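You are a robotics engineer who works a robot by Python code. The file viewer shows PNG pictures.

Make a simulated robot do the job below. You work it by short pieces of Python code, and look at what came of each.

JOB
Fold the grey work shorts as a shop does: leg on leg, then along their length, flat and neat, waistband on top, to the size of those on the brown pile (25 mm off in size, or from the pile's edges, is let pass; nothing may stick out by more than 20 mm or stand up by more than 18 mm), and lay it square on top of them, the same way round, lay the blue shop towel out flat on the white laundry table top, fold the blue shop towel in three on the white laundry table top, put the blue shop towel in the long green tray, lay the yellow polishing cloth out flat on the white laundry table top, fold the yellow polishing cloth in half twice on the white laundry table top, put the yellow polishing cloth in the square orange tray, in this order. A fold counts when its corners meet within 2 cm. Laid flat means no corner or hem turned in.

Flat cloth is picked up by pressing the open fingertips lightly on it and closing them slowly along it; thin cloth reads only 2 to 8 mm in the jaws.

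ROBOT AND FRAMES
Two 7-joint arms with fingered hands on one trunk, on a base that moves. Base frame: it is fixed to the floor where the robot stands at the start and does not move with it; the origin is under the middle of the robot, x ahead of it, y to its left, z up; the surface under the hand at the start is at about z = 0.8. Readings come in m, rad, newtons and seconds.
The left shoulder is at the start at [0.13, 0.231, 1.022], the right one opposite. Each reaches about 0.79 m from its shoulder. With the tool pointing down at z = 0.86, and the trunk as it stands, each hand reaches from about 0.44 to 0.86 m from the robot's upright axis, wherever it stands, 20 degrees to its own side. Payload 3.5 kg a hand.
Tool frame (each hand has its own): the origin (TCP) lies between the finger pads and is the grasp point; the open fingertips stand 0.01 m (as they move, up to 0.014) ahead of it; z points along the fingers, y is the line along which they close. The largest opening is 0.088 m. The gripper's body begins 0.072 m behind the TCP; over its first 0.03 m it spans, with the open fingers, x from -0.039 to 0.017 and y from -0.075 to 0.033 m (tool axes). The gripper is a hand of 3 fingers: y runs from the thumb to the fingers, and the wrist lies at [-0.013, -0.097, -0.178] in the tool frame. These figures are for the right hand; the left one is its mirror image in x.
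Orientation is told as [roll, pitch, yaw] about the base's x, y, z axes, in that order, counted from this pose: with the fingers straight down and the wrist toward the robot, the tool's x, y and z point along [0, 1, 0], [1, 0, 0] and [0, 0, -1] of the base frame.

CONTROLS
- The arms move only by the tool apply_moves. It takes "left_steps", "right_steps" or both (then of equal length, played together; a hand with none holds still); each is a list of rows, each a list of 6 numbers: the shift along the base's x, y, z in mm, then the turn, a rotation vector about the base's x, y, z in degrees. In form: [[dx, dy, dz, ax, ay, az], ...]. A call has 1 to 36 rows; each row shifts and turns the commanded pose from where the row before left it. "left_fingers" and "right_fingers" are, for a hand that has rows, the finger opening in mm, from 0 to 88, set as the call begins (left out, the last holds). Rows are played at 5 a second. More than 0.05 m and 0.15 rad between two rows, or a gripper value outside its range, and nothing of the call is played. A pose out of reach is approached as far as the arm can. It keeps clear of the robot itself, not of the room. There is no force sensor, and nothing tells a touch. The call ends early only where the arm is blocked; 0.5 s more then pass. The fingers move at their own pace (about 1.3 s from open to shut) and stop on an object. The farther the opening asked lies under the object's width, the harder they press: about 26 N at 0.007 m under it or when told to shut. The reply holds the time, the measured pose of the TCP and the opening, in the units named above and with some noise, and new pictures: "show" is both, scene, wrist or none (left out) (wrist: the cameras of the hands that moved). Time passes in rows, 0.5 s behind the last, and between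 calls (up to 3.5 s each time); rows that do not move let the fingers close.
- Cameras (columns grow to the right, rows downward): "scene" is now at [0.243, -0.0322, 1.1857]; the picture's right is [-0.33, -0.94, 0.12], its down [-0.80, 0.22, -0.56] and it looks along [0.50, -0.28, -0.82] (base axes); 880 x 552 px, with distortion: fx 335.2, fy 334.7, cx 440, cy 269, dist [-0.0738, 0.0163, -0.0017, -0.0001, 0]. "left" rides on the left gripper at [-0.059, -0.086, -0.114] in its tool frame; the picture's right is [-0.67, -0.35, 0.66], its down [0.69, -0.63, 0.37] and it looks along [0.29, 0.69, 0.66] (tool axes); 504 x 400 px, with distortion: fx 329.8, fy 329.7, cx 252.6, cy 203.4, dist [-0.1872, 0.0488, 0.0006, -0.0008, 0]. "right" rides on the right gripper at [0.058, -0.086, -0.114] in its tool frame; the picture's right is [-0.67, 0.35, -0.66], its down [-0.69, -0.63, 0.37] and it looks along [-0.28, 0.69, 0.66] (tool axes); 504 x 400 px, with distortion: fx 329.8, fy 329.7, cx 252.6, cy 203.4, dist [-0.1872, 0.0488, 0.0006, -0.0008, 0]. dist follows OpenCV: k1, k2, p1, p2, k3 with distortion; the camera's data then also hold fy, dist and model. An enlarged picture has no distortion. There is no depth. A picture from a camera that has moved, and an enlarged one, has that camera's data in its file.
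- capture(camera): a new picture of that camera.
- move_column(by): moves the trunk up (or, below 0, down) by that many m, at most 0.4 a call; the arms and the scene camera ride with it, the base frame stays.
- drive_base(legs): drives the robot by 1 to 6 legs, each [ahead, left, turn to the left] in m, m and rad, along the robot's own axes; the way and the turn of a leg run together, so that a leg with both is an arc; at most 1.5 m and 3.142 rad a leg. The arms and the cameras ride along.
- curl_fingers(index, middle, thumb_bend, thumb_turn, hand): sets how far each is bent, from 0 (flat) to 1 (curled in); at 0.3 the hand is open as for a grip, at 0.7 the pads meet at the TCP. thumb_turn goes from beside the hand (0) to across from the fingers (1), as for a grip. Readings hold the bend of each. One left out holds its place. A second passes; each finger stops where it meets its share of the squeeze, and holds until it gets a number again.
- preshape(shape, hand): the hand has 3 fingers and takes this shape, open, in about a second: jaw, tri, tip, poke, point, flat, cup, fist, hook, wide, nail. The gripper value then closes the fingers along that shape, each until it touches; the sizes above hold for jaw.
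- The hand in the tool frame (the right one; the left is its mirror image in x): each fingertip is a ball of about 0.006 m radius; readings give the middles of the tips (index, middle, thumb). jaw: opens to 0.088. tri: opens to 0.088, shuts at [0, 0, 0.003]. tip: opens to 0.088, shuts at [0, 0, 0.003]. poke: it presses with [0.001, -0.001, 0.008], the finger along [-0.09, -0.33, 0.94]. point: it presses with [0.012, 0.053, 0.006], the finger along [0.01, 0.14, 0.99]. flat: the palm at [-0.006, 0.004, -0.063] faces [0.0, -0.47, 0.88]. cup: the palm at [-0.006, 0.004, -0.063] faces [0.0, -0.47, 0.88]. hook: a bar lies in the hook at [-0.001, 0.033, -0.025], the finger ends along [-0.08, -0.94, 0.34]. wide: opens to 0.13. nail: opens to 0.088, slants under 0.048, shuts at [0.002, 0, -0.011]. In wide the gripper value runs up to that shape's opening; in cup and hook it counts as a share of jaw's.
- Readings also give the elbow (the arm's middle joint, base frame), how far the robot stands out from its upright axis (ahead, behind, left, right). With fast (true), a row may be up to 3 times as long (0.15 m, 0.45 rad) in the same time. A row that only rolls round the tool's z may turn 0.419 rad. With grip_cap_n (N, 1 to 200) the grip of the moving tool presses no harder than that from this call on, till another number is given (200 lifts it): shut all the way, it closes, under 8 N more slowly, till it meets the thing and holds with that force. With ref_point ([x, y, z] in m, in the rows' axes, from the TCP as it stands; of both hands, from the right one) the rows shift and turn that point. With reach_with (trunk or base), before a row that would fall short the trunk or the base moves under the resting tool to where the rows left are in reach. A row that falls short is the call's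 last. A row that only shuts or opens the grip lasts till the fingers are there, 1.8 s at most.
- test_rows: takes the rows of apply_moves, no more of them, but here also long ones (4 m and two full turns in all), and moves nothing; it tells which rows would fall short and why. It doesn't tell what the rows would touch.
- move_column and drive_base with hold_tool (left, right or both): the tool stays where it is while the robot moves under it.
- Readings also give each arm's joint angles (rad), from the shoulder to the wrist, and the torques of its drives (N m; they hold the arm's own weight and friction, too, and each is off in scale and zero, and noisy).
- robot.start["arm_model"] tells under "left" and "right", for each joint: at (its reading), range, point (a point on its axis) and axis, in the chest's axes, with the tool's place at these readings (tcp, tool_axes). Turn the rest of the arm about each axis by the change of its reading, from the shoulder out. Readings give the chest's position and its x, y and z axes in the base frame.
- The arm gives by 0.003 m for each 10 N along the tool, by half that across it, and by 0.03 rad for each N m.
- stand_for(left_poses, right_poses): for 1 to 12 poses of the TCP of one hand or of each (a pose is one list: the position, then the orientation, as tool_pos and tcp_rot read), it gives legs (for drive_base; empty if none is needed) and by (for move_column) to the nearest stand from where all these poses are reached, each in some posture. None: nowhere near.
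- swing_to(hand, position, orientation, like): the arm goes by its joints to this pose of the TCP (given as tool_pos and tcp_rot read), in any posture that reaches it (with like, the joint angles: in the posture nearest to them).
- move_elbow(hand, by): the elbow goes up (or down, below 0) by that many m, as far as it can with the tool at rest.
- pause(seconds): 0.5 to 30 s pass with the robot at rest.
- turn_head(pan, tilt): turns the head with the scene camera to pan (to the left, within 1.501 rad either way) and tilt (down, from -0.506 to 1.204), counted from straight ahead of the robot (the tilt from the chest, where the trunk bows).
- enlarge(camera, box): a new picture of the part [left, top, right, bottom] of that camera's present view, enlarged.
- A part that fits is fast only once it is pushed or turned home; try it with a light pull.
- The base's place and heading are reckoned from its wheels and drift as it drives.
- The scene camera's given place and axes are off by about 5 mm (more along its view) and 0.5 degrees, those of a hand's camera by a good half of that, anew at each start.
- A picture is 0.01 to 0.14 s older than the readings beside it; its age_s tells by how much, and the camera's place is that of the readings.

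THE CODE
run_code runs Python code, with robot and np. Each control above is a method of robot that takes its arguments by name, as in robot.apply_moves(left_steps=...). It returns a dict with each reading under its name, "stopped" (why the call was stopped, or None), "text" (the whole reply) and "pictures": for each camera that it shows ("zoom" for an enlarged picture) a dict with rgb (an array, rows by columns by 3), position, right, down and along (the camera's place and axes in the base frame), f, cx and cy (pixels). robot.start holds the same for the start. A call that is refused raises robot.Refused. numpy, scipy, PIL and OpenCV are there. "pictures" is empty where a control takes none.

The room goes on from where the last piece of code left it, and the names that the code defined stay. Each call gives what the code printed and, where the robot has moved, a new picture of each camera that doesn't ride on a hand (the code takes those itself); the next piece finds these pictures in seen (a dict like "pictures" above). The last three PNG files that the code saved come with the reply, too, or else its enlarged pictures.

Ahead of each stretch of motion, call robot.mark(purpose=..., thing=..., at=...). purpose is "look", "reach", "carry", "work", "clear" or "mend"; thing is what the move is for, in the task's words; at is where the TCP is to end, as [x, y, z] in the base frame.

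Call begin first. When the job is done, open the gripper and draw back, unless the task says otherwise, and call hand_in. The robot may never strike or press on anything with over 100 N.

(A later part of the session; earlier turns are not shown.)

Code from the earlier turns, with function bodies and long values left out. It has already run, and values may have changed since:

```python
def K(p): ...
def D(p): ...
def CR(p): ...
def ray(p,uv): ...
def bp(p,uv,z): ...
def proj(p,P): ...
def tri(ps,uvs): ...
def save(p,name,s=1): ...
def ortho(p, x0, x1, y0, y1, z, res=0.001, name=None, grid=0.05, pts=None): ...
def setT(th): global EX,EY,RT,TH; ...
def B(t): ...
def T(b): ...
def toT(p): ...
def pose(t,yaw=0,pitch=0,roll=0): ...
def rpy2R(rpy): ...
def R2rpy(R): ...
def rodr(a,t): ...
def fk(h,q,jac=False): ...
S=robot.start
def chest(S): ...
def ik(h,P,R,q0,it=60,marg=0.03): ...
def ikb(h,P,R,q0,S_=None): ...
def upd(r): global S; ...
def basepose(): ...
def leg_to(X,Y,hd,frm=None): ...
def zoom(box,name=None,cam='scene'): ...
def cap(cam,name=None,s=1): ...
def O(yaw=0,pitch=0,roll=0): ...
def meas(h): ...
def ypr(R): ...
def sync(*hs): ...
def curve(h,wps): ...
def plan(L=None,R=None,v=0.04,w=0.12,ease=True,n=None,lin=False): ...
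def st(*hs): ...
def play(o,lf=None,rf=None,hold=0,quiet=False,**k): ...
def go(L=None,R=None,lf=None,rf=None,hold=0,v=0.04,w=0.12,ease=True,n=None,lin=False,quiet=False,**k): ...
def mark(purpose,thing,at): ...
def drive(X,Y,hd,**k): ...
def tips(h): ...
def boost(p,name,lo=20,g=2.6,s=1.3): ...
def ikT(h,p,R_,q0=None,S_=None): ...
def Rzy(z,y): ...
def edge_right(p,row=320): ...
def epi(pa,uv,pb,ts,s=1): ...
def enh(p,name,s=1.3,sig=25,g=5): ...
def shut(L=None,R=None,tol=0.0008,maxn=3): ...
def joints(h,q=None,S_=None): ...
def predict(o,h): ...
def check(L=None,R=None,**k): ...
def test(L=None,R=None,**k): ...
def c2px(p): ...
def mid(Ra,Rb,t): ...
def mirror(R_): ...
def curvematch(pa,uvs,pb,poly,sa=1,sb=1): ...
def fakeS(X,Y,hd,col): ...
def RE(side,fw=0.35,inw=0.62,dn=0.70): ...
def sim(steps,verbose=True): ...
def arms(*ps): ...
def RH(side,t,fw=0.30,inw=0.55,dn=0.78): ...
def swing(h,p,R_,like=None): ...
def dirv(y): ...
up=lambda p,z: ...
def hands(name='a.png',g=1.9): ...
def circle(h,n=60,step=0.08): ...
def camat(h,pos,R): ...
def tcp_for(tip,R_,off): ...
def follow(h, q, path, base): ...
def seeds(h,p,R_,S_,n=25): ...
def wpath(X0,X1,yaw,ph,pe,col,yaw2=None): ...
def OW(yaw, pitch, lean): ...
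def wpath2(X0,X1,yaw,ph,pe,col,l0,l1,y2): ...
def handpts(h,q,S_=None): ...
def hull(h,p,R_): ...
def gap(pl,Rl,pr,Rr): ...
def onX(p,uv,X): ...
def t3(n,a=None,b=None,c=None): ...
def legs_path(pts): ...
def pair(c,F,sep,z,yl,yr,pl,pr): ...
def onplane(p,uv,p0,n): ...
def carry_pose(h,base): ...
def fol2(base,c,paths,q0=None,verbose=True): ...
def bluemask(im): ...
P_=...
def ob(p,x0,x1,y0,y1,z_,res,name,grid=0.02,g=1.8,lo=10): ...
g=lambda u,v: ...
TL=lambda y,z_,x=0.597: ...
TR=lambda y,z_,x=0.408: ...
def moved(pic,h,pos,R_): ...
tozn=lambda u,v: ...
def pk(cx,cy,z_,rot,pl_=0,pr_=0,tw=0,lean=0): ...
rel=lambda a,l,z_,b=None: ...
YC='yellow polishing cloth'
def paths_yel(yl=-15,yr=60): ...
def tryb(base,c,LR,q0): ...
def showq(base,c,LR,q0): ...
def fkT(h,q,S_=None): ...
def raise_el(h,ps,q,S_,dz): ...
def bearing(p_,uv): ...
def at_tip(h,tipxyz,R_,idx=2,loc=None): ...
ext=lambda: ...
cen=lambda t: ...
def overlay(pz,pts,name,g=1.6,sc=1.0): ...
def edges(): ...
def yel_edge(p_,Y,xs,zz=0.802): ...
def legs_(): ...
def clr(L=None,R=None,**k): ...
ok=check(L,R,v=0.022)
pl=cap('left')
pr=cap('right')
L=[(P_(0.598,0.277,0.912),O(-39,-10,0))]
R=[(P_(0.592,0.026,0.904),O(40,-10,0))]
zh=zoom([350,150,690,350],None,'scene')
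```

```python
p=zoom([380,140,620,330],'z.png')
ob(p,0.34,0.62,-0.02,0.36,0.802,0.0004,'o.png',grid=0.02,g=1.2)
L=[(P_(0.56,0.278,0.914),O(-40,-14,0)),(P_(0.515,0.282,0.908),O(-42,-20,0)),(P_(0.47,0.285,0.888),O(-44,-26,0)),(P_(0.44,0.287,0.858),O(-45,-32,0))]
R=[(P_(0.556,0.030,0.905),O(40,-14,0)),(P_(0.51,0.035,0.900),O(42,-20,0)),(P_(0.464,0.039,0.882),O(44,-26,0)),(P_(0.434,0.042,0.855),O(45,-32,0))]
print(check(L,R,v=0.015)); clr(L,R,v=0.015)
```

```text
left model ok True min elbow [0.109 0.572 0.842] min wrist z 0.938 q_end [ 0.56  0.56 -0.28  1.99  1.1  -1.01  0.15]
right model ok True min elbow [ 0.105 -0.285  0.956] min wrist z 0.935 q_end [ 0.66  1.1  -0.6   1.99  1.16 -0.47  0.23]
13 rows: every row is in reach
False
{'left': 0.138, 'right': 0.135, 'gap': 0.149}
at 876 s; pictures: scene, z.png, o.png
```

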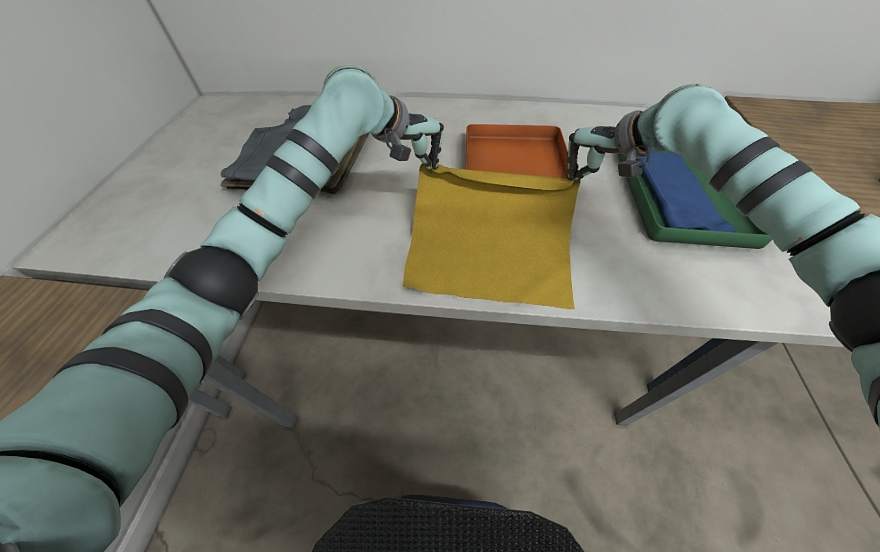

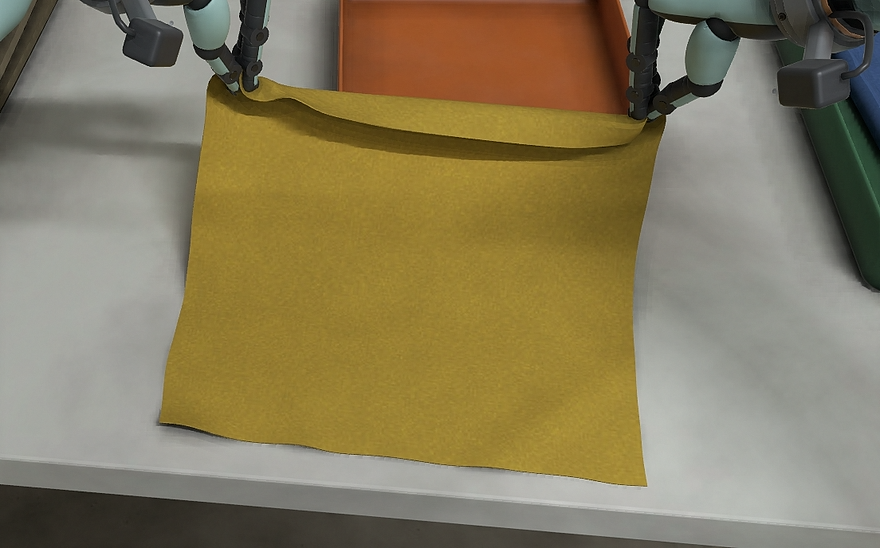

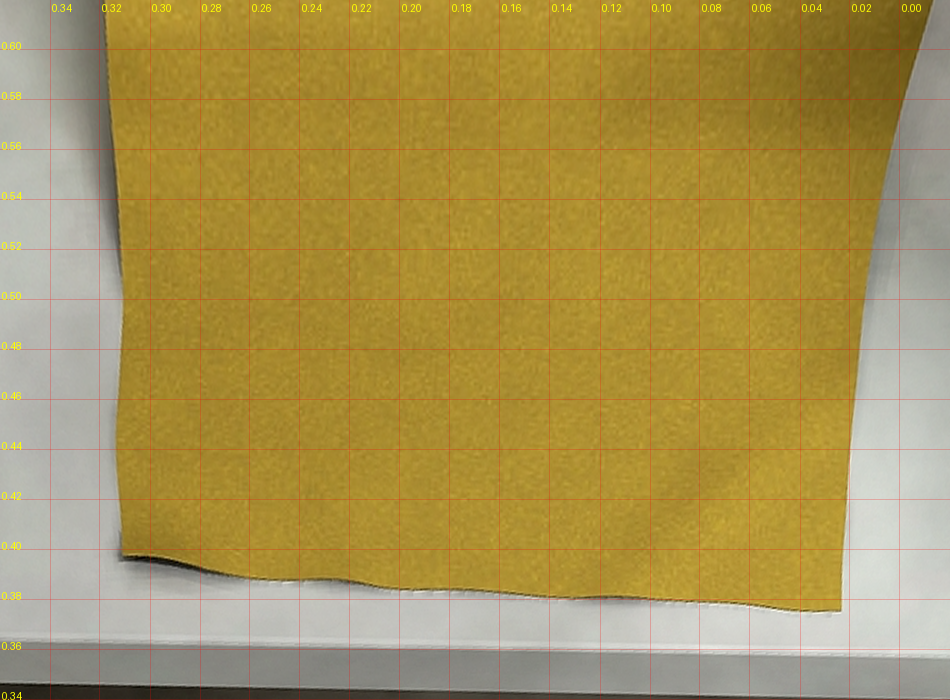

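```python
mark('work',YC,(0.44,0.287,0.858))
go(L,R,v=0.015)
p=cap('scene','s.png')
p=zoom([360,150,640,340],'z.png')
hands('h.png',1.2)
```

```text
left at [0.4392 0.2879 0.8594] ypr [-45.1 -31.6  -0.1] err [-0.8  0.9  1.4] w 0.0 q [ 0.56  0.55 -0.27  2.    1.11 -1.04  0.16]
right at [0.4347 0.0406 0.8566] ypr [ 44.7 -31.9   0.4] err [ 0.7 -1.4  1.6] w 0.0001 q [ 0.65  1.11 -0.59  2.    1.16 -0.47  0.23]
at 879 s; pictures: scene, s.png, z.png, h.png
```

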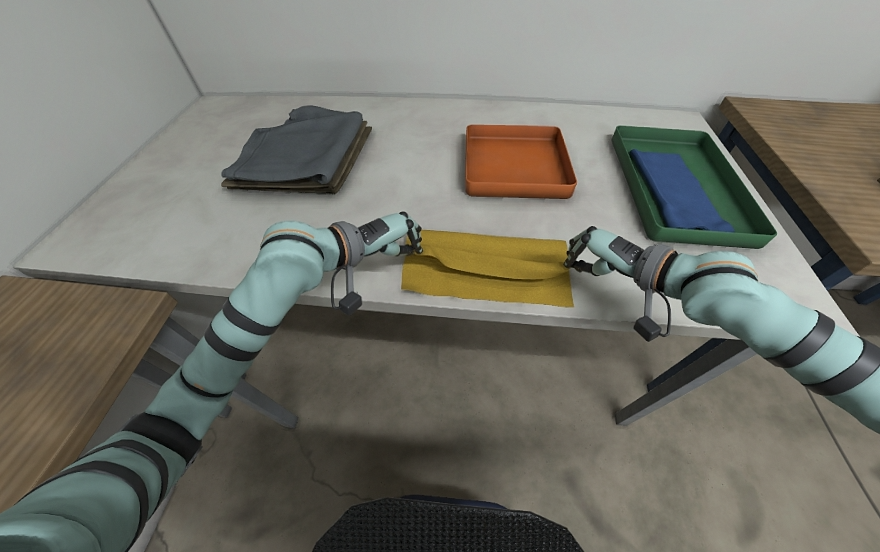

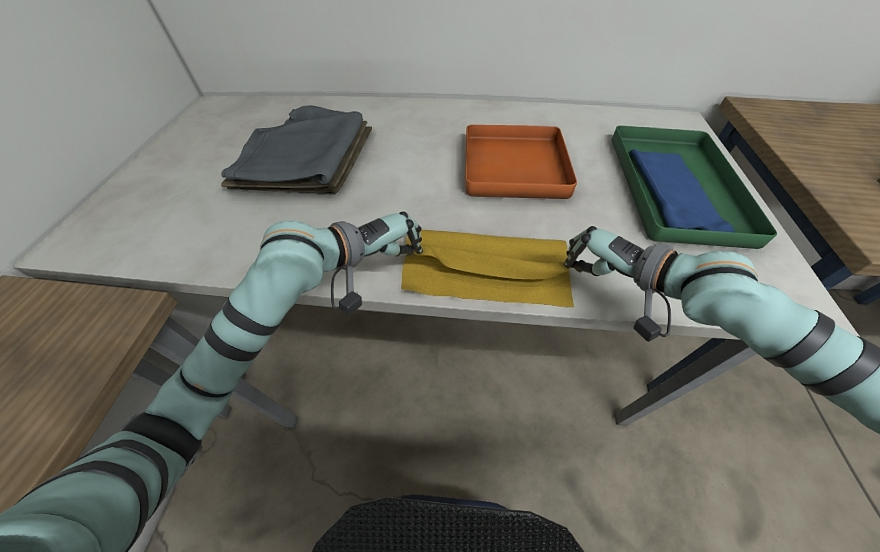

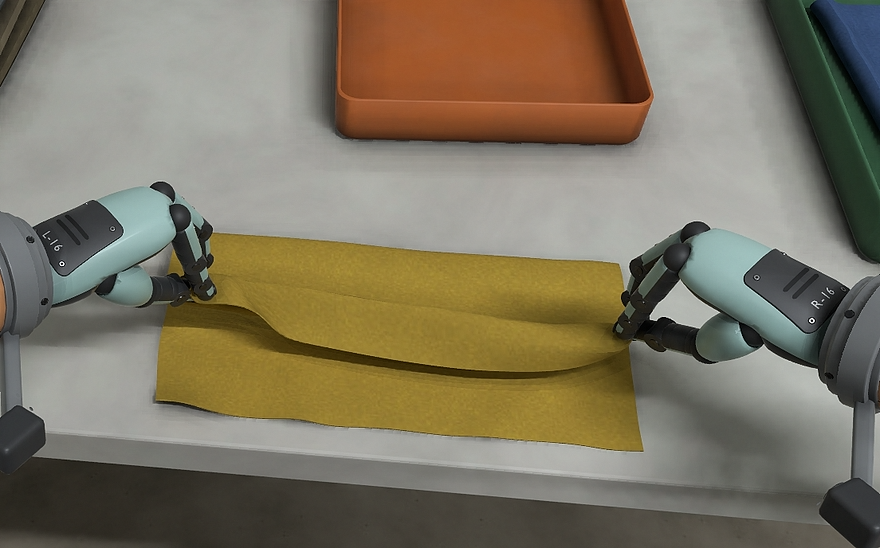

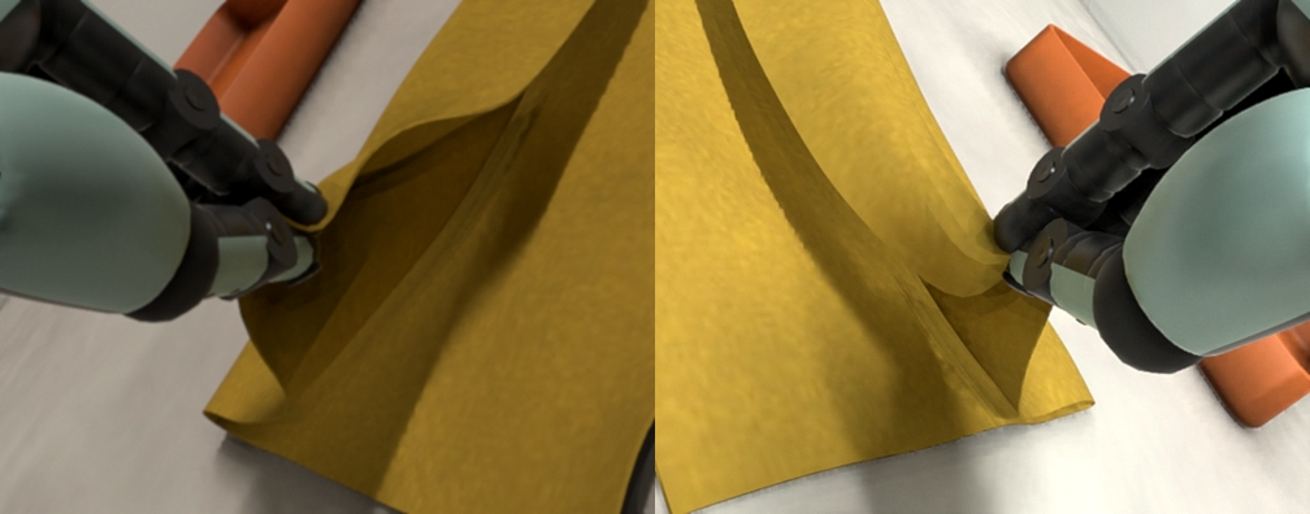

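```python
ob(p,0.34,0.60,-0.02,0.36,0.803,0.0004,'o.png',grid=0.02,g=1.3)
pl=cap('left','l.png'); pr=cap('right','r.png')
print(tips('left'),tips('right'))
```

```text
[[0.4348 0.2838 0.8561]
 [0.4452 0.2922 0.8559]
 [0.4381 0.2909 0.854 ]] [[0.4291 0.0397 0.8532]
 [0.4386 0.0312 0.8538]
 [0.4315 0.0349 0.852 ]]
at 879 s; pictures: o.png, l.png, r.png
```

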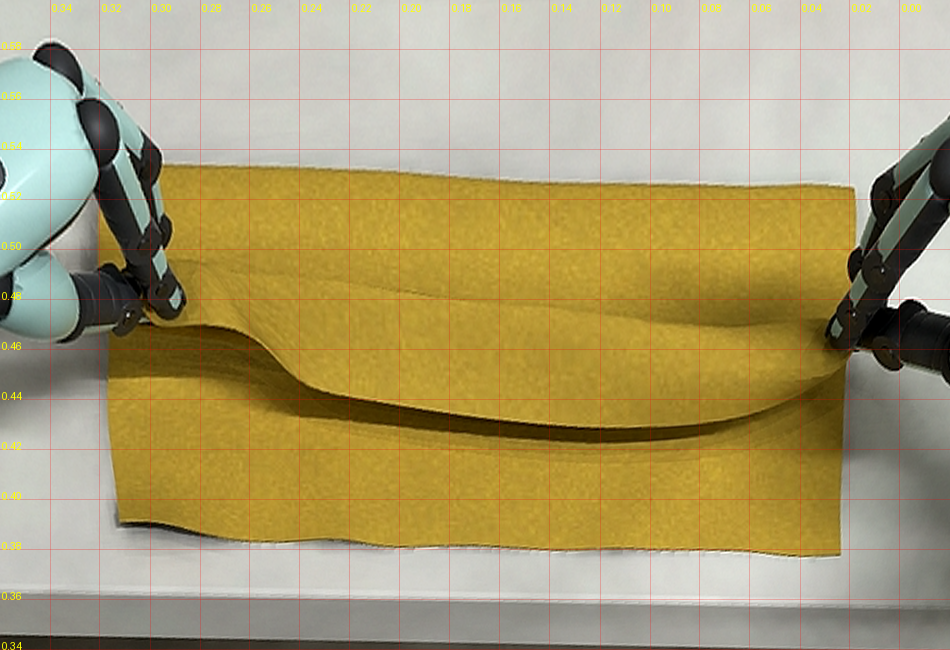

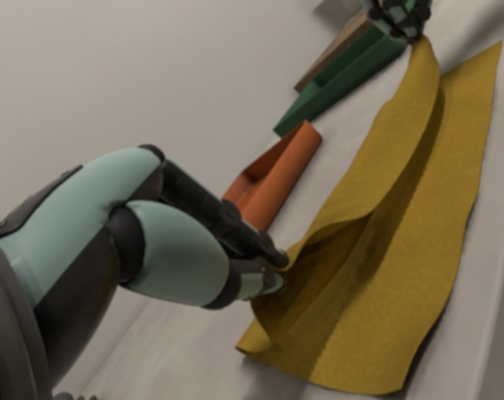

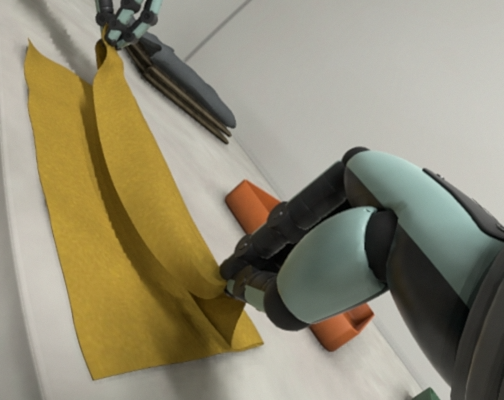

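```python
L=[(P_(0.426,0.289,0.843),O(-45,-34,0)),(P_(0.414,0.290,0.828),O(-45,-35,0))]
R=[(P_(0.421,0.042,0.842),O(45,-34,0)),(P_(0.409,0.042,0.828),O(45,-35,0))]
test(L,R,v=0.01); clr(L,R,v=0.01)
mark('work',YC,(0.414,0.29,0.828))
go(L,R,v=0.01)
p=zoom([360,150,640,340],'z.png')
ob(p,0.34,0.60,-0.02,0.36,0.803,0.0004,'o.png',grid=0.02,g=1.3)
hands('h.png',1.2)
```

```text
5 rows: every row is in reach
{'left': 0.107, 'right': 0.108, 'gap': 0.157}
left at [0.4131 0.2897 0.8306] ypr [-44.9 -34.6  -0.1] err [-0.9 -0.3  2.6] w 0.0 q [ 0.41  0.53 -0.28  2.05  1.06 -0.9   0.04]
right at [0.4096 0.0412 0.8296] ypr [ 44.7 -35.    0.4] err [ 0.6 -0.8  1.6] w 0.0001 q [ 0.5   1.07 -0.55  2.05  1.04 -0.38  0.19]
at 881 s; pictures: scene, z.png, o.png, h.png
```

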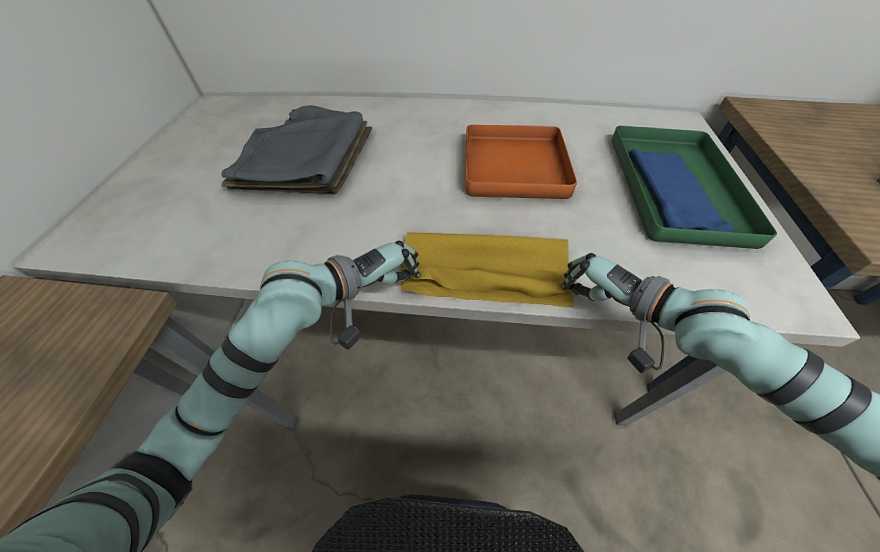

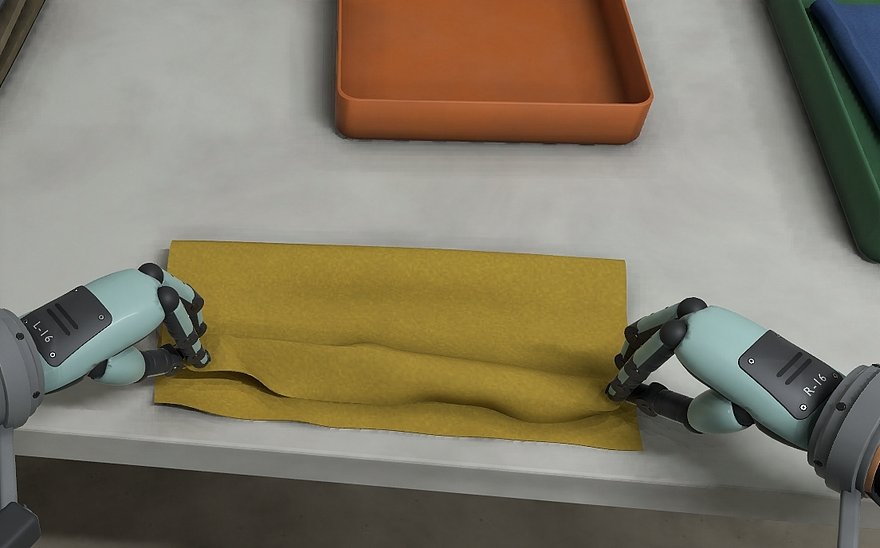

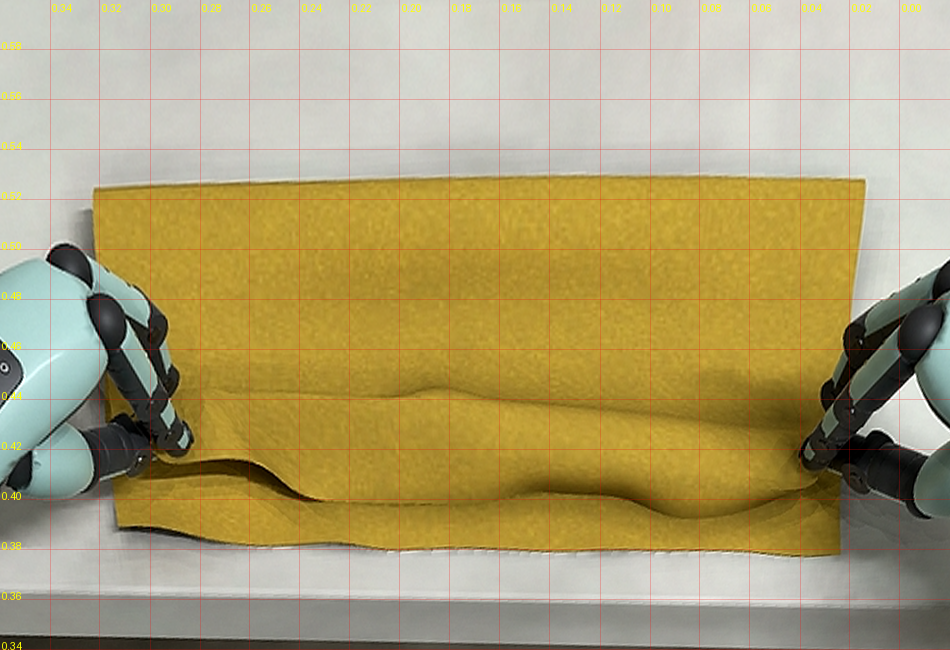

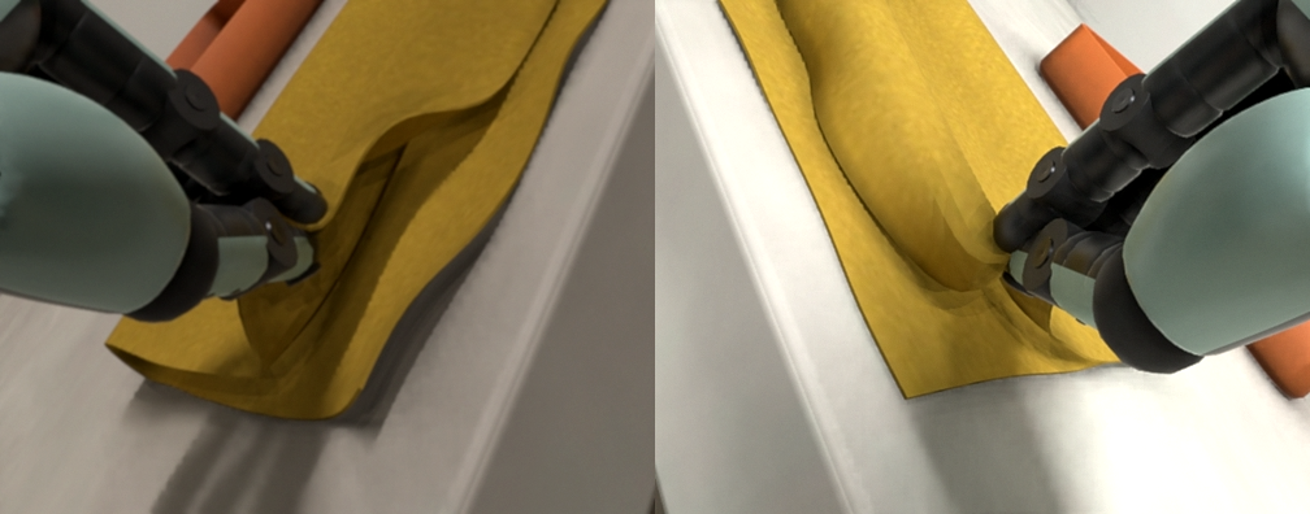

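```python
L=[(P_(0.409,0.292,0.828),O(-45,-35,0)),(P_(0.400,0.300,0.830),O(-45,-33,0)),(P_(0.380,0.325,0.842),O(-45,-28,0))]
R=[(P_(0.404,0.039,0.828),O(45,-35,0)),(P_(0.394,0.029,0.830),O(45,-33,0)),(P_(0.374,0.004,0.842),O(45,-28,0))]
vv=[0.0015,0.005,0.009]
test(L,R,v=vv,ease=False); clr(L,R,v=vv,ease=False)
mark('clear',YC,(0.38,0.325,0.842))
go(L,R,lf=22,rf=24,v=vv,ease=False)
p=zoom([360,150,640,340],'z.png')
ob(p,0.34,0.60,-0.02,0.36,0.803,0.0004,'o.png',grid=0.02,g=1.3)
hands('h.png',1.2)
```

```text
11 rows: every row is in reach
{'left': 0.107, 'right': 0.108, 'gap': 0.162}
left at [0.3775 0.3262 0.8439] ypr [-44.8 -28.    0.1] err [-2.5  1.2  1.9] w 0.0228 q [ 0.36  0.65 -0.21  2.21  1.14 -1.08  0.21]
right at [0.3743 0.0037 0.842 ] ypr [ 44.6 -28.3   0.3] err [ 0.3 -0.3  0. ] w 0.0244 q [ 0.44  1.28 -0.5   2.17  1.14 -0.42  0.26]
at 884 s; pictures: scene, z.png, o.png, h.png
```

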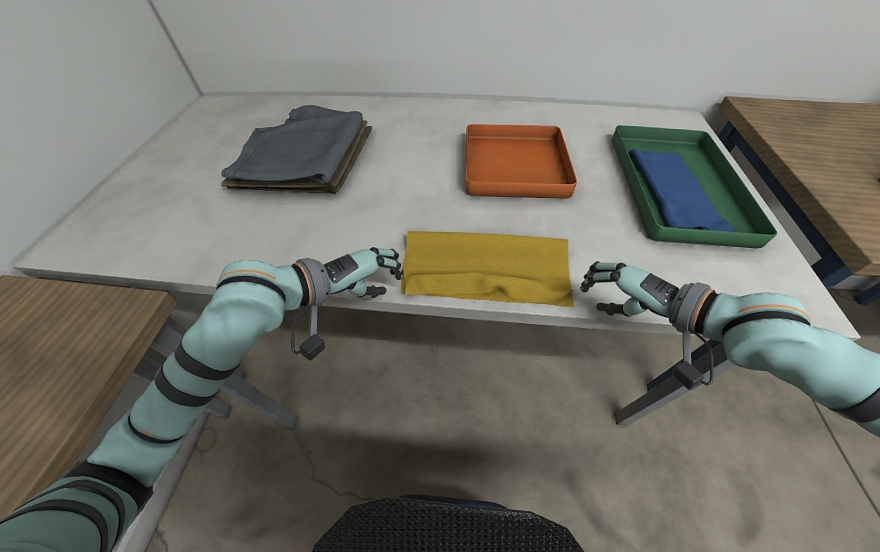

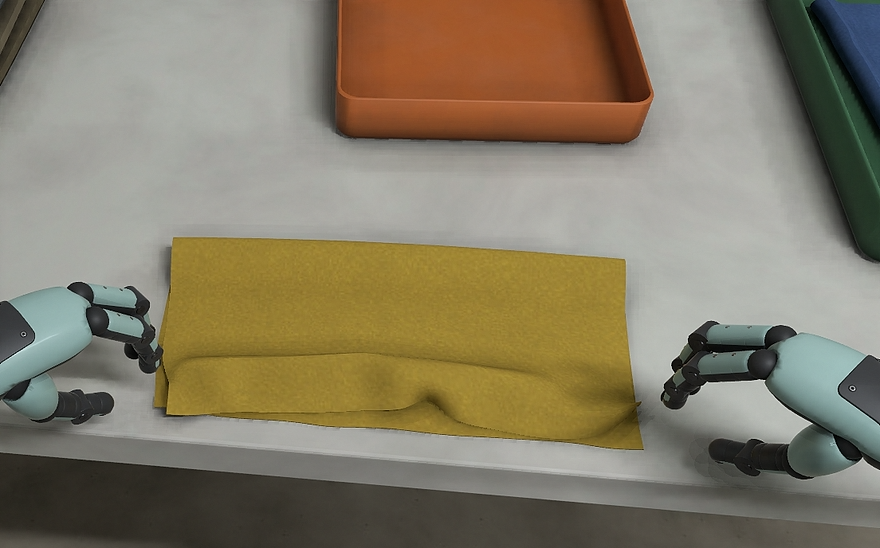

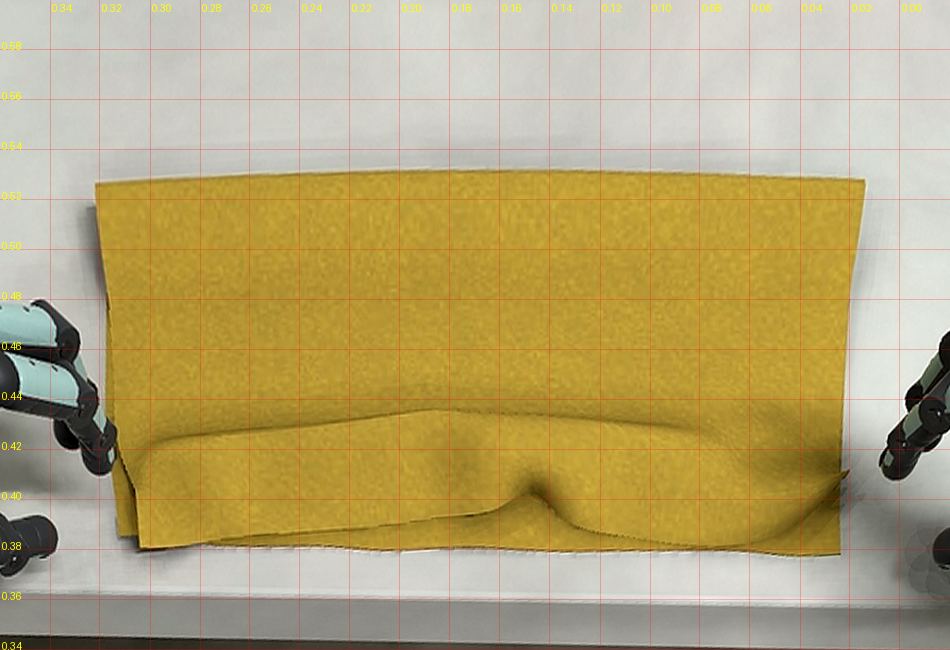

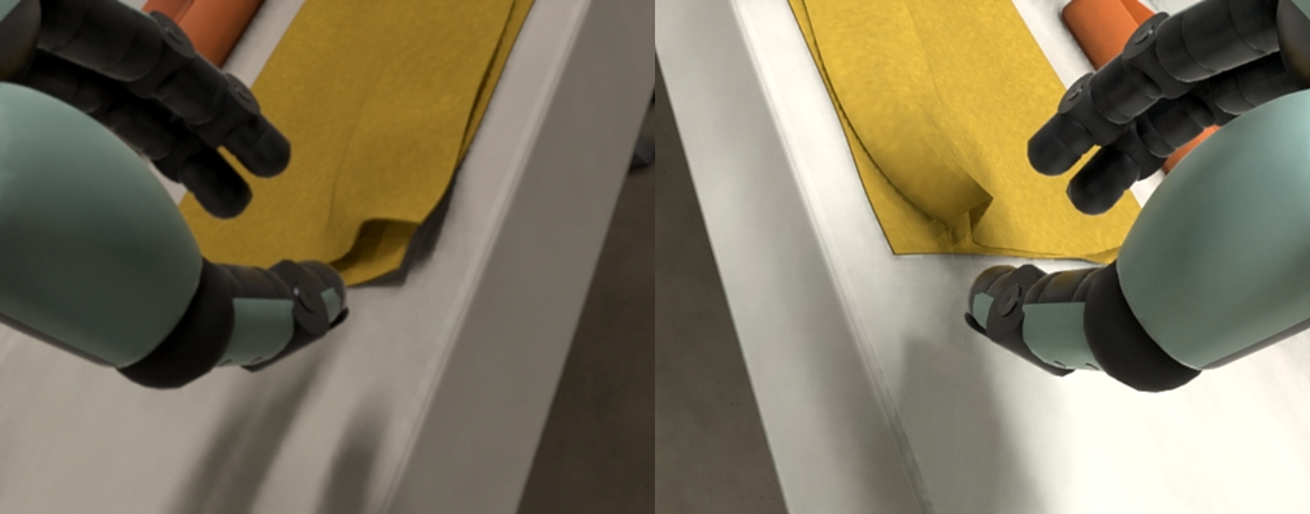

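```python
a=zoom([130,190,270,310],'a.png','right')
b=zoom([530,255,600,320],'b.png')
c=zoom([240,200,360,320],'c.png','left')
print(a['rgb'].shape,b['rgb'].shape,c['rgb'].shape)
```

```text
(396, 504, 3) (548, 880, 3) (396, 504, 3)
at 884 s; pictures: a.png, b.png, c.png
```

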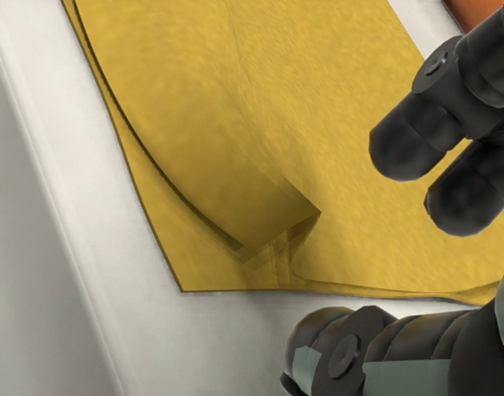

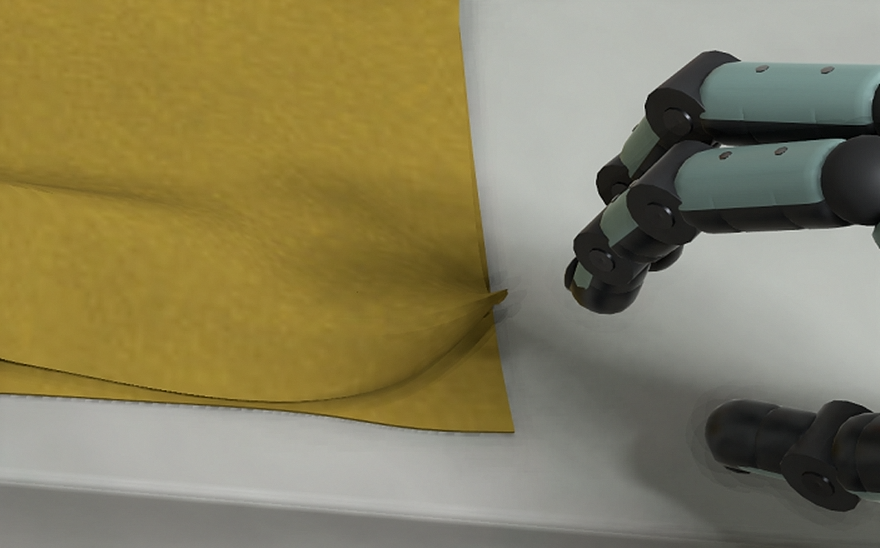

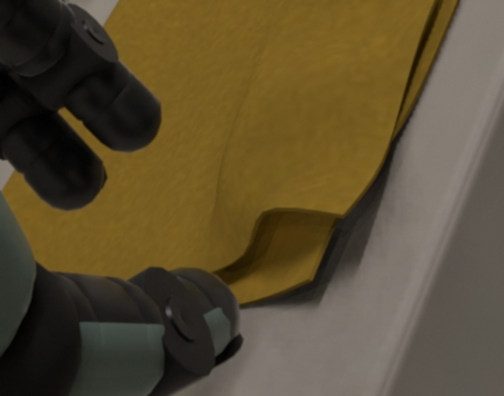

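```python
print('bottom corner',bp(a,(181,291),0.801),bp(b,(514,432),0.801))
print('tip',bp(a,(248,261),0.803),bp(a,(248,261),0.806))
print('apex',tri([a,b],[(320,212),(507,290)]))
print('far foot',bp(a,(295,275),0.803))
print('left top corner',bp(c,(342,215),0.806),'left bottom',bp(c,(313,281),0.803))
a2=zoom([170,235,240,290],None,'right'); boost(a2,'a.png',40,1.9,2.0)
```

```text
bottom corner [0.3786 0.0216 0.801 ] [0.3794 0.0231 0.801 ]
tip [0.3979 0.0269 0.803 ] [0.3931 0.0247 0.806 ]
apex (array([0.4006, 0.0266, 0.8193]), [0.4364441556881461, 0.41456614443455536])
far foot [0.4108 0.0241 0.803 ]
left top corner [0.3865 0.2996 0.806 ] left bottom [0.3909 0.3109 0.803 ]
at 884 s; pictures: a.png
```

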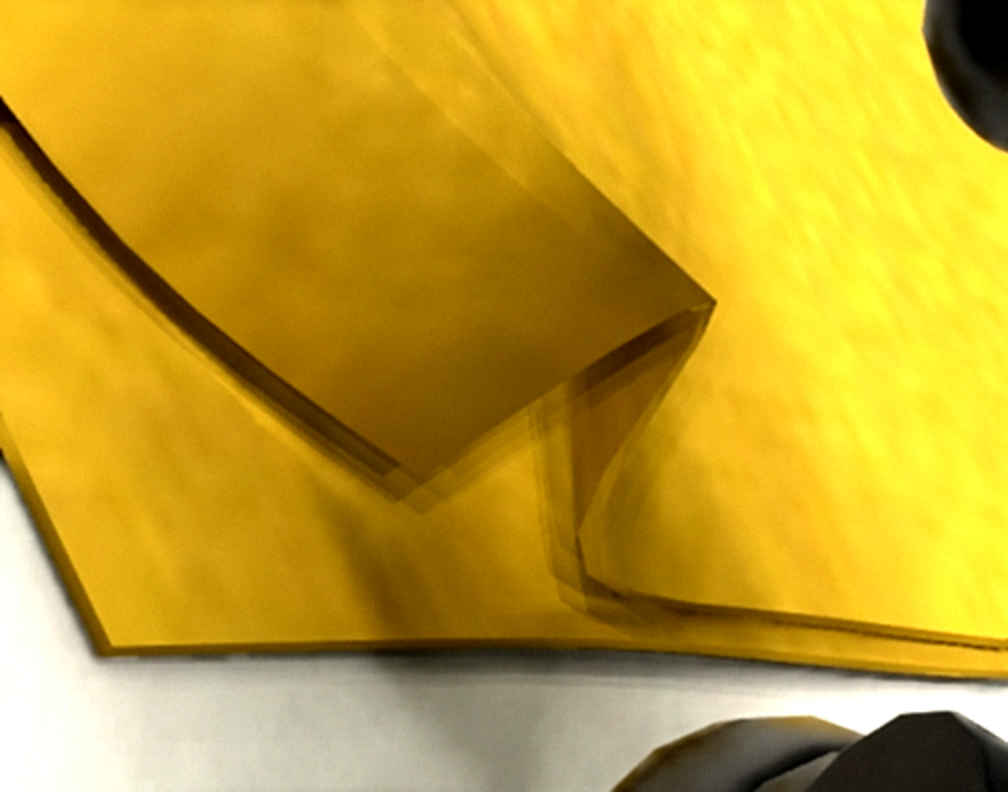

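```python
LOC={'left':np.array([0,-0.0183,0.0016]),'right':np.array([0,-0.019,0.0015])}
def th(h,xy,z,yaw,pit=-19): return at_tip(h,(xy[0],xy[1],z),O(yaw,pit,0),loc=LOC[h])
A0=np.array([0.49,0.268]); B0=np.array([0.49,0.042]); sh=np.array([-0.055,0.03])
pole=np.array([0.3395,0.3425])
def rot2(v,a): a=np.radians(a); return np.array([np.cos(a)*v[0]-np.sin(a)*v[1],np.sin(a)*v[0]+np.cos(a)*v[1]])
def arc(P0,a): return pole+rot2(P0+sh-pole,a)+np.array([-0.012*np.sin(np.radians(2*a)),0])
zt=0.806
yl0,yr0=-75,-15
Lp=[th('left',A0,zt,yl0),th('left',A0+sh,zt,yl0)]+[th('left',arc(A0,a),zt,yl0+a) for a in (15,30,45,60,75,90)]
Rp=[th('right',B0,zt,yr0),th('right',B0+sh,zt,yr0)]+[th('right',arc(B0,a),zt,yr0+a) for a in (15,30,45,60,75,90)]
for a in (0,45,90): print(arc(A0,a),arc(B0,a))
q0={h:np.array(S[h+'_joint angles']) for h in ('left','right')}
print([round(gap(*l,*r),3) for l,r in zip(Lp,Rp)])
bx=basepose(); print(bx)
for base in [(-0.11,0.198,0),(-0.08,0.25,0),(-0.07,0.28,5)]:
    showq(base,0.068,(Lp,Rp),q0)
```

```text
[0.435 0.298] [0.435 0.072]
[0.4265 0.3786] [0.5863 0.2188]
[0.384 0.438] [0.61  0.438]
[np.float64(0.09), np.float64(0.09), np.float64(0.09), np.float64(0.09), np.float64(0.09), np.float64(0.09), np.float64(0.09), np.float64(0.09)]
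(np.float64(-0.1095815567527546), np.float64(0.19801727808361275), np.float64(-0.13566719705042105))
(-0.11, 0.198, 0) 0.068 [('l', 7, [0.25, 0.81, 0.63]), ('r', 4, None)]
    l [ 1.02  0.57 -0.53  1.33  1.87 -1.23 -0.51] el [0.22 0.54 0.91] wr [0.47 0.4  0.95]
    l [ 0.85  0.71 -0.5   1.62  1.85 -1.2  -0.41] el [0.18 0.59 0.9 ] wr [0.41 0.43 0.95]
    l [ 0.76  0.78 -0.47  1.77  1.58 -1.05 -0.14] el [0.15 0.61 0.9 ] wr [0.38 0.45 0.95]
    l [ 0.66  0.82 -0.43  1.9   1.26 -1.01  0.22] el [0.13 0.63 0.89] wr [0.35 0.45 0.95]
    l [ 0.55  0.79 -0.35  2.02  0.97 -1.12  0.57] el [0.1  0.63 0.87] wr [0.32 0.46 0.95]
    l [ 0.46  0.71 -0.29  2.13  0.75 -1.31  0.86] el [0.08 0.62 0.85] wr [0.29 0.45 0.95]
    l [ 0.4   0.61 -0.25  2.21  0.57 -1.55  1.1 ] el [0.06 0.59 0.83] wr [0.27 0.44 0.95]
    l [ 0.36  0.47 -0.24  2.26  0.41 -1.8   1.29] el [0.05 0.56 0.81] wr [0.25 0.42 0.95]
(-0.08, 0.25, 0) 0.068 [('l', 7, [0.19, 0.79, 0.65]), ('r', 5, None)]
    l [ 0.99  0.5  -0.57  1.46  1.7  -1.18 -0.35] el [0.25 0.57 0.9 ] wr [0.47 0.4  0.95]
    l [ 0.84  0.63 -0.56  1.75  1.67 -1.17 -0.23] el [0.21 0.62 0.89] wr [0.41 0.43 0.95]
    l [ 0.75  0.68 -0.52  1.89  1.37 -1.09  0.07] el [0.18 0.64 0.88] wr [0.38 0.45 0.95]
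    l [ 0.64  0.69 -0.46  2.02  1.08 -1.14  0.41] el [0.16 0.65 0.86] wr [0.35 0.45 0.95]
    l [ 0.53  0.64 -0.4   2.14  0.83 -1.29  0.7 ] el [0.13 0.64 0.84] wr [0.32 0.46 0.95]
    l [ 0.45  0.55 -0.36  2.23  0.63 -1.49  0.94] el [0.1  0.63 0.82] wr [0.29 0.45 0.95]
    l [ 0.38  0.43 -0.34  2.29  0.45 -1.71  1.13] el [0.08 0.6  0.8 ] wr [0.27 0.44 0.95]
    l [ 0.33  0.29 -0.35  2.33  0.26 -1.91  1.29] el [0.07 0.56 0.79] wr [0.25 0.42 0.95]
(-0.07, 0.28, 5) 0.068 [('l', 7, [0.26, 0.78, 0.65]), ('r', 6, None)]
    l [ 1.08  0.34 -0.64  1.35  1.64 -1.16 -0.35] el [0.25 0.58 0.9 ] wr [0.47 0.4  0.95]
    l [ 0.94  0.48 -0.65  1.67  1.59 -1.17 -0.2 ] el [0.21 0.63 0.88] wr [0.41 0.43 0.95]
    l [ 0.85  0.53 -0.62  1.82  1.29 -1.12  0.11] el [0.19 0.64 0.87] wr [0.38 0.45 0.95]
    l [ 0.74  0.53 -0.57  1.96  1.   -1.19  0.44] el [0.16 0.65 0.85] wr [0.35 0.45 0.95]
    l [ 0.64  0.49 -0.52  2.08  0.76 -1.35  0.72] el [0.14 0.65 0.83] wr [0.32 0.46 0.95]
    l [ 0.54  0.4  -0.49  2.17  0.56 -1.55  0.95] el [0.11 0.63 0.81] wr [0.29 0.45 0.95]
    l [ 0.47  0.29 -0.48  2.23  0.36 -1.74  1.13] el [0.09 0.6  0.79] wr [0.27 0.44 0.95]
    l [ 0.4   0.16 -0.49  2.25  0.16 -1.92  1.28] el [0.07 0.56 0.78] wr [0.25 0.42 0.95]
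at 884 s; pictures: none, as the robot has not moved
```

```python
def paths(yl0,yl1,yr0,yr1):
    f=lambda y0,y1,a:y0+(y1-y0)*a/90
    Lp=[th('left',A0,zt,yl0),th('left',A0+sh,zt,yl0)]+[th('left',arc(A0,a),zt,f(yl0,yl1,a)) for a in (15,30,45,60,75,90)]
    Rp=[th('right',B0,zt,yr0),th('right',B0+sh,zt,yr0)]+[th('right',arc(B0,a),zt,f(yr0,yr1,a)) for a in (15,30,45,60,75,90)]
    return Lp,Rp
def rest(yc=0.40,hw=0.058):
    L=[(P_(0.335,yc+hw+0.012,0.79),O(-45,-45,0)),(P_(0.36,yc+hw,0.81),O(-45,-45,0)),(P_(0.46,yc+hw,0.92),O(-45,-15,0)),(P_(0.60,yc+hw,0.83),O(-45,5,0))]
    R=[(P_(0.335,yc-hw-0.012,0.79),O(45,-45,0)),(P_(0.36,yc-hw,0.81),O(45,-45,0)),(P_(0.46,yc-hw,0.92),O(45,-15,0)),(P_(0.60,yc-hw,0.83),O(45,5,0))]
    return L,R
import itertools,time
t0=time.time()
Lp,Rp=paths(-70,0,-5,65); L2,R2=rest()
for X,Y,hd in itertools.product((-0.1,-0.06,-0.03),(0.3,0.36),(0,8)):
    o,qe=tryb((X,Y,hd),0.068,(Lp,Rp),q0); o2,_=tryb((X,Y,hd),0.068,(L2,R2),q0)
    print(X,Y,hd,o,'|',o2)
print(time.time()-t0,[round(gap(*l,*r),3) for l,r in zip(L2,R2)])
```

```text
-0.1 0.3 0 [('l', 7, [0.26, 0.79, 0.65]), ('r', 5, None)] | [('l', 3, [0.36, 0.86, 0.76]), ('r', 2, None)]
-0.1 0.3 8 [('l', 7, [0.39, 0.8, 0.65]), ('r', 6, None)] | [('l', 3, [0.38, 0.83, 0.74]), ('r', 3, [0.32, 0.79, 0.3])]
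-0.1 0.36 0 [('l', 7, [0.35, 0.79, 0.66]), ('r', 6, None)] | [('l', 3, [0.33, 0.81, 0.76]), ('r', 3, [0.35, 0.81, 0.3])]
-0.1 0.36 8 [('l', 7, [0.46, 0.8, 0.66]), ('r', 7, [0.32, 0.89, 0.35])] | [('l', 2, None), ('r', 3, [0.25, 0.81, 0.3])]
-0.06 0.3 0 [('l', 7, [0.14, 0.78, 0.66]), ('r', 6, None)] | [('l', 3, [0.22, 0.87, 0.78]), ('r', 3, [0.32, 0.78, 0.3])]
-0.06 0.3 8 [('l', 7, [0.25, 0.79, 0.65]), ('r', 7, [0.15, 0.85, 0.35])] | [('l', 3, [0.33, 0.84, 0.74]), ('r', 3, [0.2, 0.79, 0.3])]
-0.06 0.36 0 [('l', 7, [0.23, 0.78, 0.67]), ('r', 7, [0.27, 0.87, 0.35])] | [('l', 3, [0.2, 0.81, 0.76]), ('r', 3, [0.24, 0.8, 0.3])]
-0.06 0.36 8 [('l', 7, [0.35, 0.78, 0.66]), ('r', 7, [0.18, 0.89, 0.35])] | [('l', 3, [0.31, 0.8, 0.75]), ('r', 3, [0.12, 0.81, 0.3])]
-0.03 0.3 0 [('l', 7, [0.05, 0.78, 0.66]), ('r', 7, [0.15, 0.83, 0.35])] | [('l', 1, None), ('r', 3, [0.24, 0.78, 0.3])]
-0.03 0.3 8 [('l', 7, [0.16, 0.78, 0.65]), ('r', 7, [0.05, 0.84, 0.35])] | [('l', 3, [0.22, 0.85, 0.75]), ('r', 3, [0.12, 0.79, 0.3])]
-0.03 0.36 0 [('l', 7, [0.15, 0.77, 0.67]), ('r', 7, [0.17, 0.87, 0.35])] | [('l', 3, [0.1, 0.81, 0.76]), ('r', 3, [0.14, 0.8, 0.3])]
-0.03 0.36 8 [('l', 7, [0.26, 0.78, 0.66]), ('r', 7, [0.09, 0.89, 0.35])] | [('l', 3, [0.21, 0.8, 0.75]), ('r', 3, [0.03, 0.81, 0.3])]
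2.353147029876709 [np.float64(0.062), np.float64(0.038), np.float64(0.014), np.float64(0.003)]
at 884 s; pictures: none, as the robot has not moved
```

```python
def hull2(h,p,R_,w=0.0):
    sx=1 if h=='right' else -1; pts=[]
    for x in np.linspace(-0.039,0.017,5):
        for y,z in [(0.033,-0.072),(0.02,-0.087),(0.005,-0.102),(-0.03,-0.13),(-0.075,-0.072),(-0.02,-0.08)]: pts.append((x*sx,y,z))
    for x in (-0.024,0,0.02):
        for y,z in [(0.013+w/2,0),(0.032+w/3,-0.03),(0.042+w/8,-0.055),(-0.013-w/2,0),(-0.04,-0.04)]: pts.append((x*sx*(0.65 if z==0 else 1),y,z))
    pts=np.array(pts)
    u=np.array([[a,b,c] for a in (-1,0,1) for b in (-1,0,1) for c in (-1,0,1) if (a,b,c)!=(0,0,0)],float); u/=np.linalg.norm(u,axis=1)[:,None]
    pts=np.vstack([pts,np.array([0.058*sx,-0.086,-0.114])+0.026*u,np.array([-0.013*sx,-0.097,-0.178])+0.052*u,np.array([-0.013*sx,-0.065,-0.135])+0.04*u])
    return np.array(p)+pts@R_.T
def gap2(l,r,w=0.0):
    a=hull2('left',*l,w);b=hull2('right',*r,w); return round(float(np.linalg.norm(a[:,None]-b[None],axis=2).min()),3)
for yw in (20,25,30,35,45):
    print(yw,[gap2((P_(0.4,0.056,0.8),O(-yw,pt,0)),(P_(0.4,-0.056,0.8),O(yw,pt,0)),w) for pt,w in ((-45,0.036),(-45,0),(-15,0),(5,0),(5,0.03),(20,0),(20,0.03))])
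def armclr(h,qs,base,c=0.068):
    m=9
    for q in qs:
        j=joints(h,q,fakeS(*base,c)); P=np.vstack([np.linspace(j[3],j[5],6),j[6]])
        dw=np.sqrt(np.maximum(0,0.365-P[:,0])**2+np.maximum(0,P[:,2]-0.80)**2)
        dv=np.sqrt(np.maximum(0,P[:,0]-0.355)**2+np.maximum(0,0.725-P[:,1])**2+np.maximum(0,P[:,2]-0.80)**2)
        m=min(m,dw.min(),dv.min())
    return round(float(m),3)
def mk(Yo,yl0=-70,yl1=0,yr0=-5,yr1=60):
    # cloth pose: OL corner position and angle
    OL0=np.array([0.386,0.311])
    key=[(0,0.386,0.311),(0,0.331,0.311)]+[(a,x,0.311+(Yo-0.311)*a/90) for a,x in ((15,0.328),(30,0.322),(45,0.314),(60,0.311),(75,0.316),(90,0.337))]
    f=lambda y0,y1,a:y0+(y1-y0)*a/90
    pt=lambda P0,k: np.array(k[1:])+rot2(P0-OL0,k[0])
    return [th('left',pt(A0,k),zt,f(yl0,yl1,k[0])) for k in key],[th('right',pt(B0,k),zt,f(yr0,yr1,k[0])) for k in key]
def rest(yc,hw=0.056,yw=35):
    L=[(P_(0.335,yc+hw+0.012,0.79),O(-yw,-45,0)),(P_(0.36,yc+hw,0.81),O(-yw,-45,0)),(P_(0.44,yc+hw,0.92),O(-yw,-15,0)),(P_(0.58,yc+hw,0.83),O(-yw,5,0))]
    R=[(P_(0.335,yc-hw-0.012,0.79),O(yw,-45,0)),(P_(0.36,yc-hw,0.81),O(yw,-45,0)),(P_(0.44,yc-hw,0.92),O(yw,-15,0)),(P_(0.58,yc-hw,0.83),O(yw,5,0))]
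    return L,R
for Yo,base in [(0.2,(-0.11,0.198,0)),(0.2,(-0.08,0.24,0)),(0.24,(-0.08,0.28,0)),(0.24,(-0.06,0.28,0)),(0.26,(-0.08,0.30,0)),(0.26,(-0.08,0.30,4)),(0.26,(-0.06,0.30,0)),(0.28,(-0.07,0.32,3))]:
    o,qe=tryb(base,0.068,mk(Yo),q0); o2,qe2=tryb(base,0.068,rest(Yo+0.072),q0)
    print(Yo,base,o,'|',o2,[armclr(h,q[h],base) if q[h] is not None else None for q in (qe,qe2) for h in q])
```

```text
20 [0.051, 0.051, 0.031, 0.006, 0.006, 0.001, 0.001]
25 [0.067, 0.075, 0.053, 0.022, 0.022, 0.001, 0.001]
30 [0.067, 0.076, 0.051, 0.031, 0.027, 0.004, 0.004]
35 [0.066, 0.078, 0.049, 0.026, 0.021, 0.012, 0.008]
45 [0.063, 0.081, 0.046, 0.018, 0.012, 0.001, 0.004]
0.2 (-0.11, 0.198, 0) [('l', 7, [0.31, 0.79, 0.58]), ('r', 6, None)] | [('l', 3, [0.27, 0.8, 0.57]), ('r', 3, [0.39, 0.78, 0.18])] [0.119, None, 0.127, 0.127]
0.2 (-0.08, 0.24, 0) [('l', 7, [0.27, 0.78, 0.6]), ('r', 7, [0.33, 0.83, 0.22])] | [('l', 3, [0.17, 0.79, 0.58]), ('r', 3, [0.23, 0.78, 0.18])] [0.119, 0.12, 0.127, 0.127]
0.24 (-0.08, 0.28, 0) [('l', 7, [0.28, 0.78, 0.61]), ('r', 7, [0.32, 0.84, 0.26])] | [('l', 3, [0.17, 0.79, 0.62]), ('r', 3, [0.23, 0.78, 0.22])] [0.119, 0.12, 0.096, 0.127]
0.24 (-0.06, 0.28, 0) [('l', 7, [0.23, 0.78, 0.62]), ('r', 7, [0.25, 0.84, 0.26])] | [('l', 3, [0.11, 0.78, 0.62]), ('r', 3, [0.16, 0.79, 0.22])] [0.113, 0.12, 0.095, 0.127]
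0.26 (-0.08, 0.3, 0) [('l', 7, [0.29, 0.78, 0.62]), ('r', 7, [0.32, 0.85, 0.28])] | [('l', 3, [0.17, 0.79, 0.64]), ('r', 3, [0.23, 0.78, 0.24])] [0.111, 0.12, 0.076, 0.127]
0.26 (-0.08, 0.3, 4) [('l', 7, [0.35, 0.79, 0.62]), ('r', 7, [0.27, 0.86, 0.28])] | [('l', 3, [0.23, 0.78, 0.63]), ('r', 3, [0.17, 0.79, 0.24])] [0.114, 0.12, 0.081, 0.127]
0.26 (-0.06, 0.3, 0) [('l', 7, [0.23, 0.78, 0.62]), ('r', 7, [0.25, 0.85, 0.28])] | [('l', 3, [0.11, 0.78, 0.64]), ('r', 3, [0.16, 0.79, 0.24])] [0.107, 0.12, 0.075, 0.127]
0.28 (-0.07, 0.32, 3) [('l', 7, [0.31, 0.78, 0.63]), ('r', 7, [0.26, 0.87, 0.3])] | [('l', 3, [0.18, 0.78, 0.66]), ('r', 3, [0.15, 0.79, 0.26])] [0.102, 0.12, 0.059, 0.127]
at 884 s; pictures: none, as the robot has not moved
```

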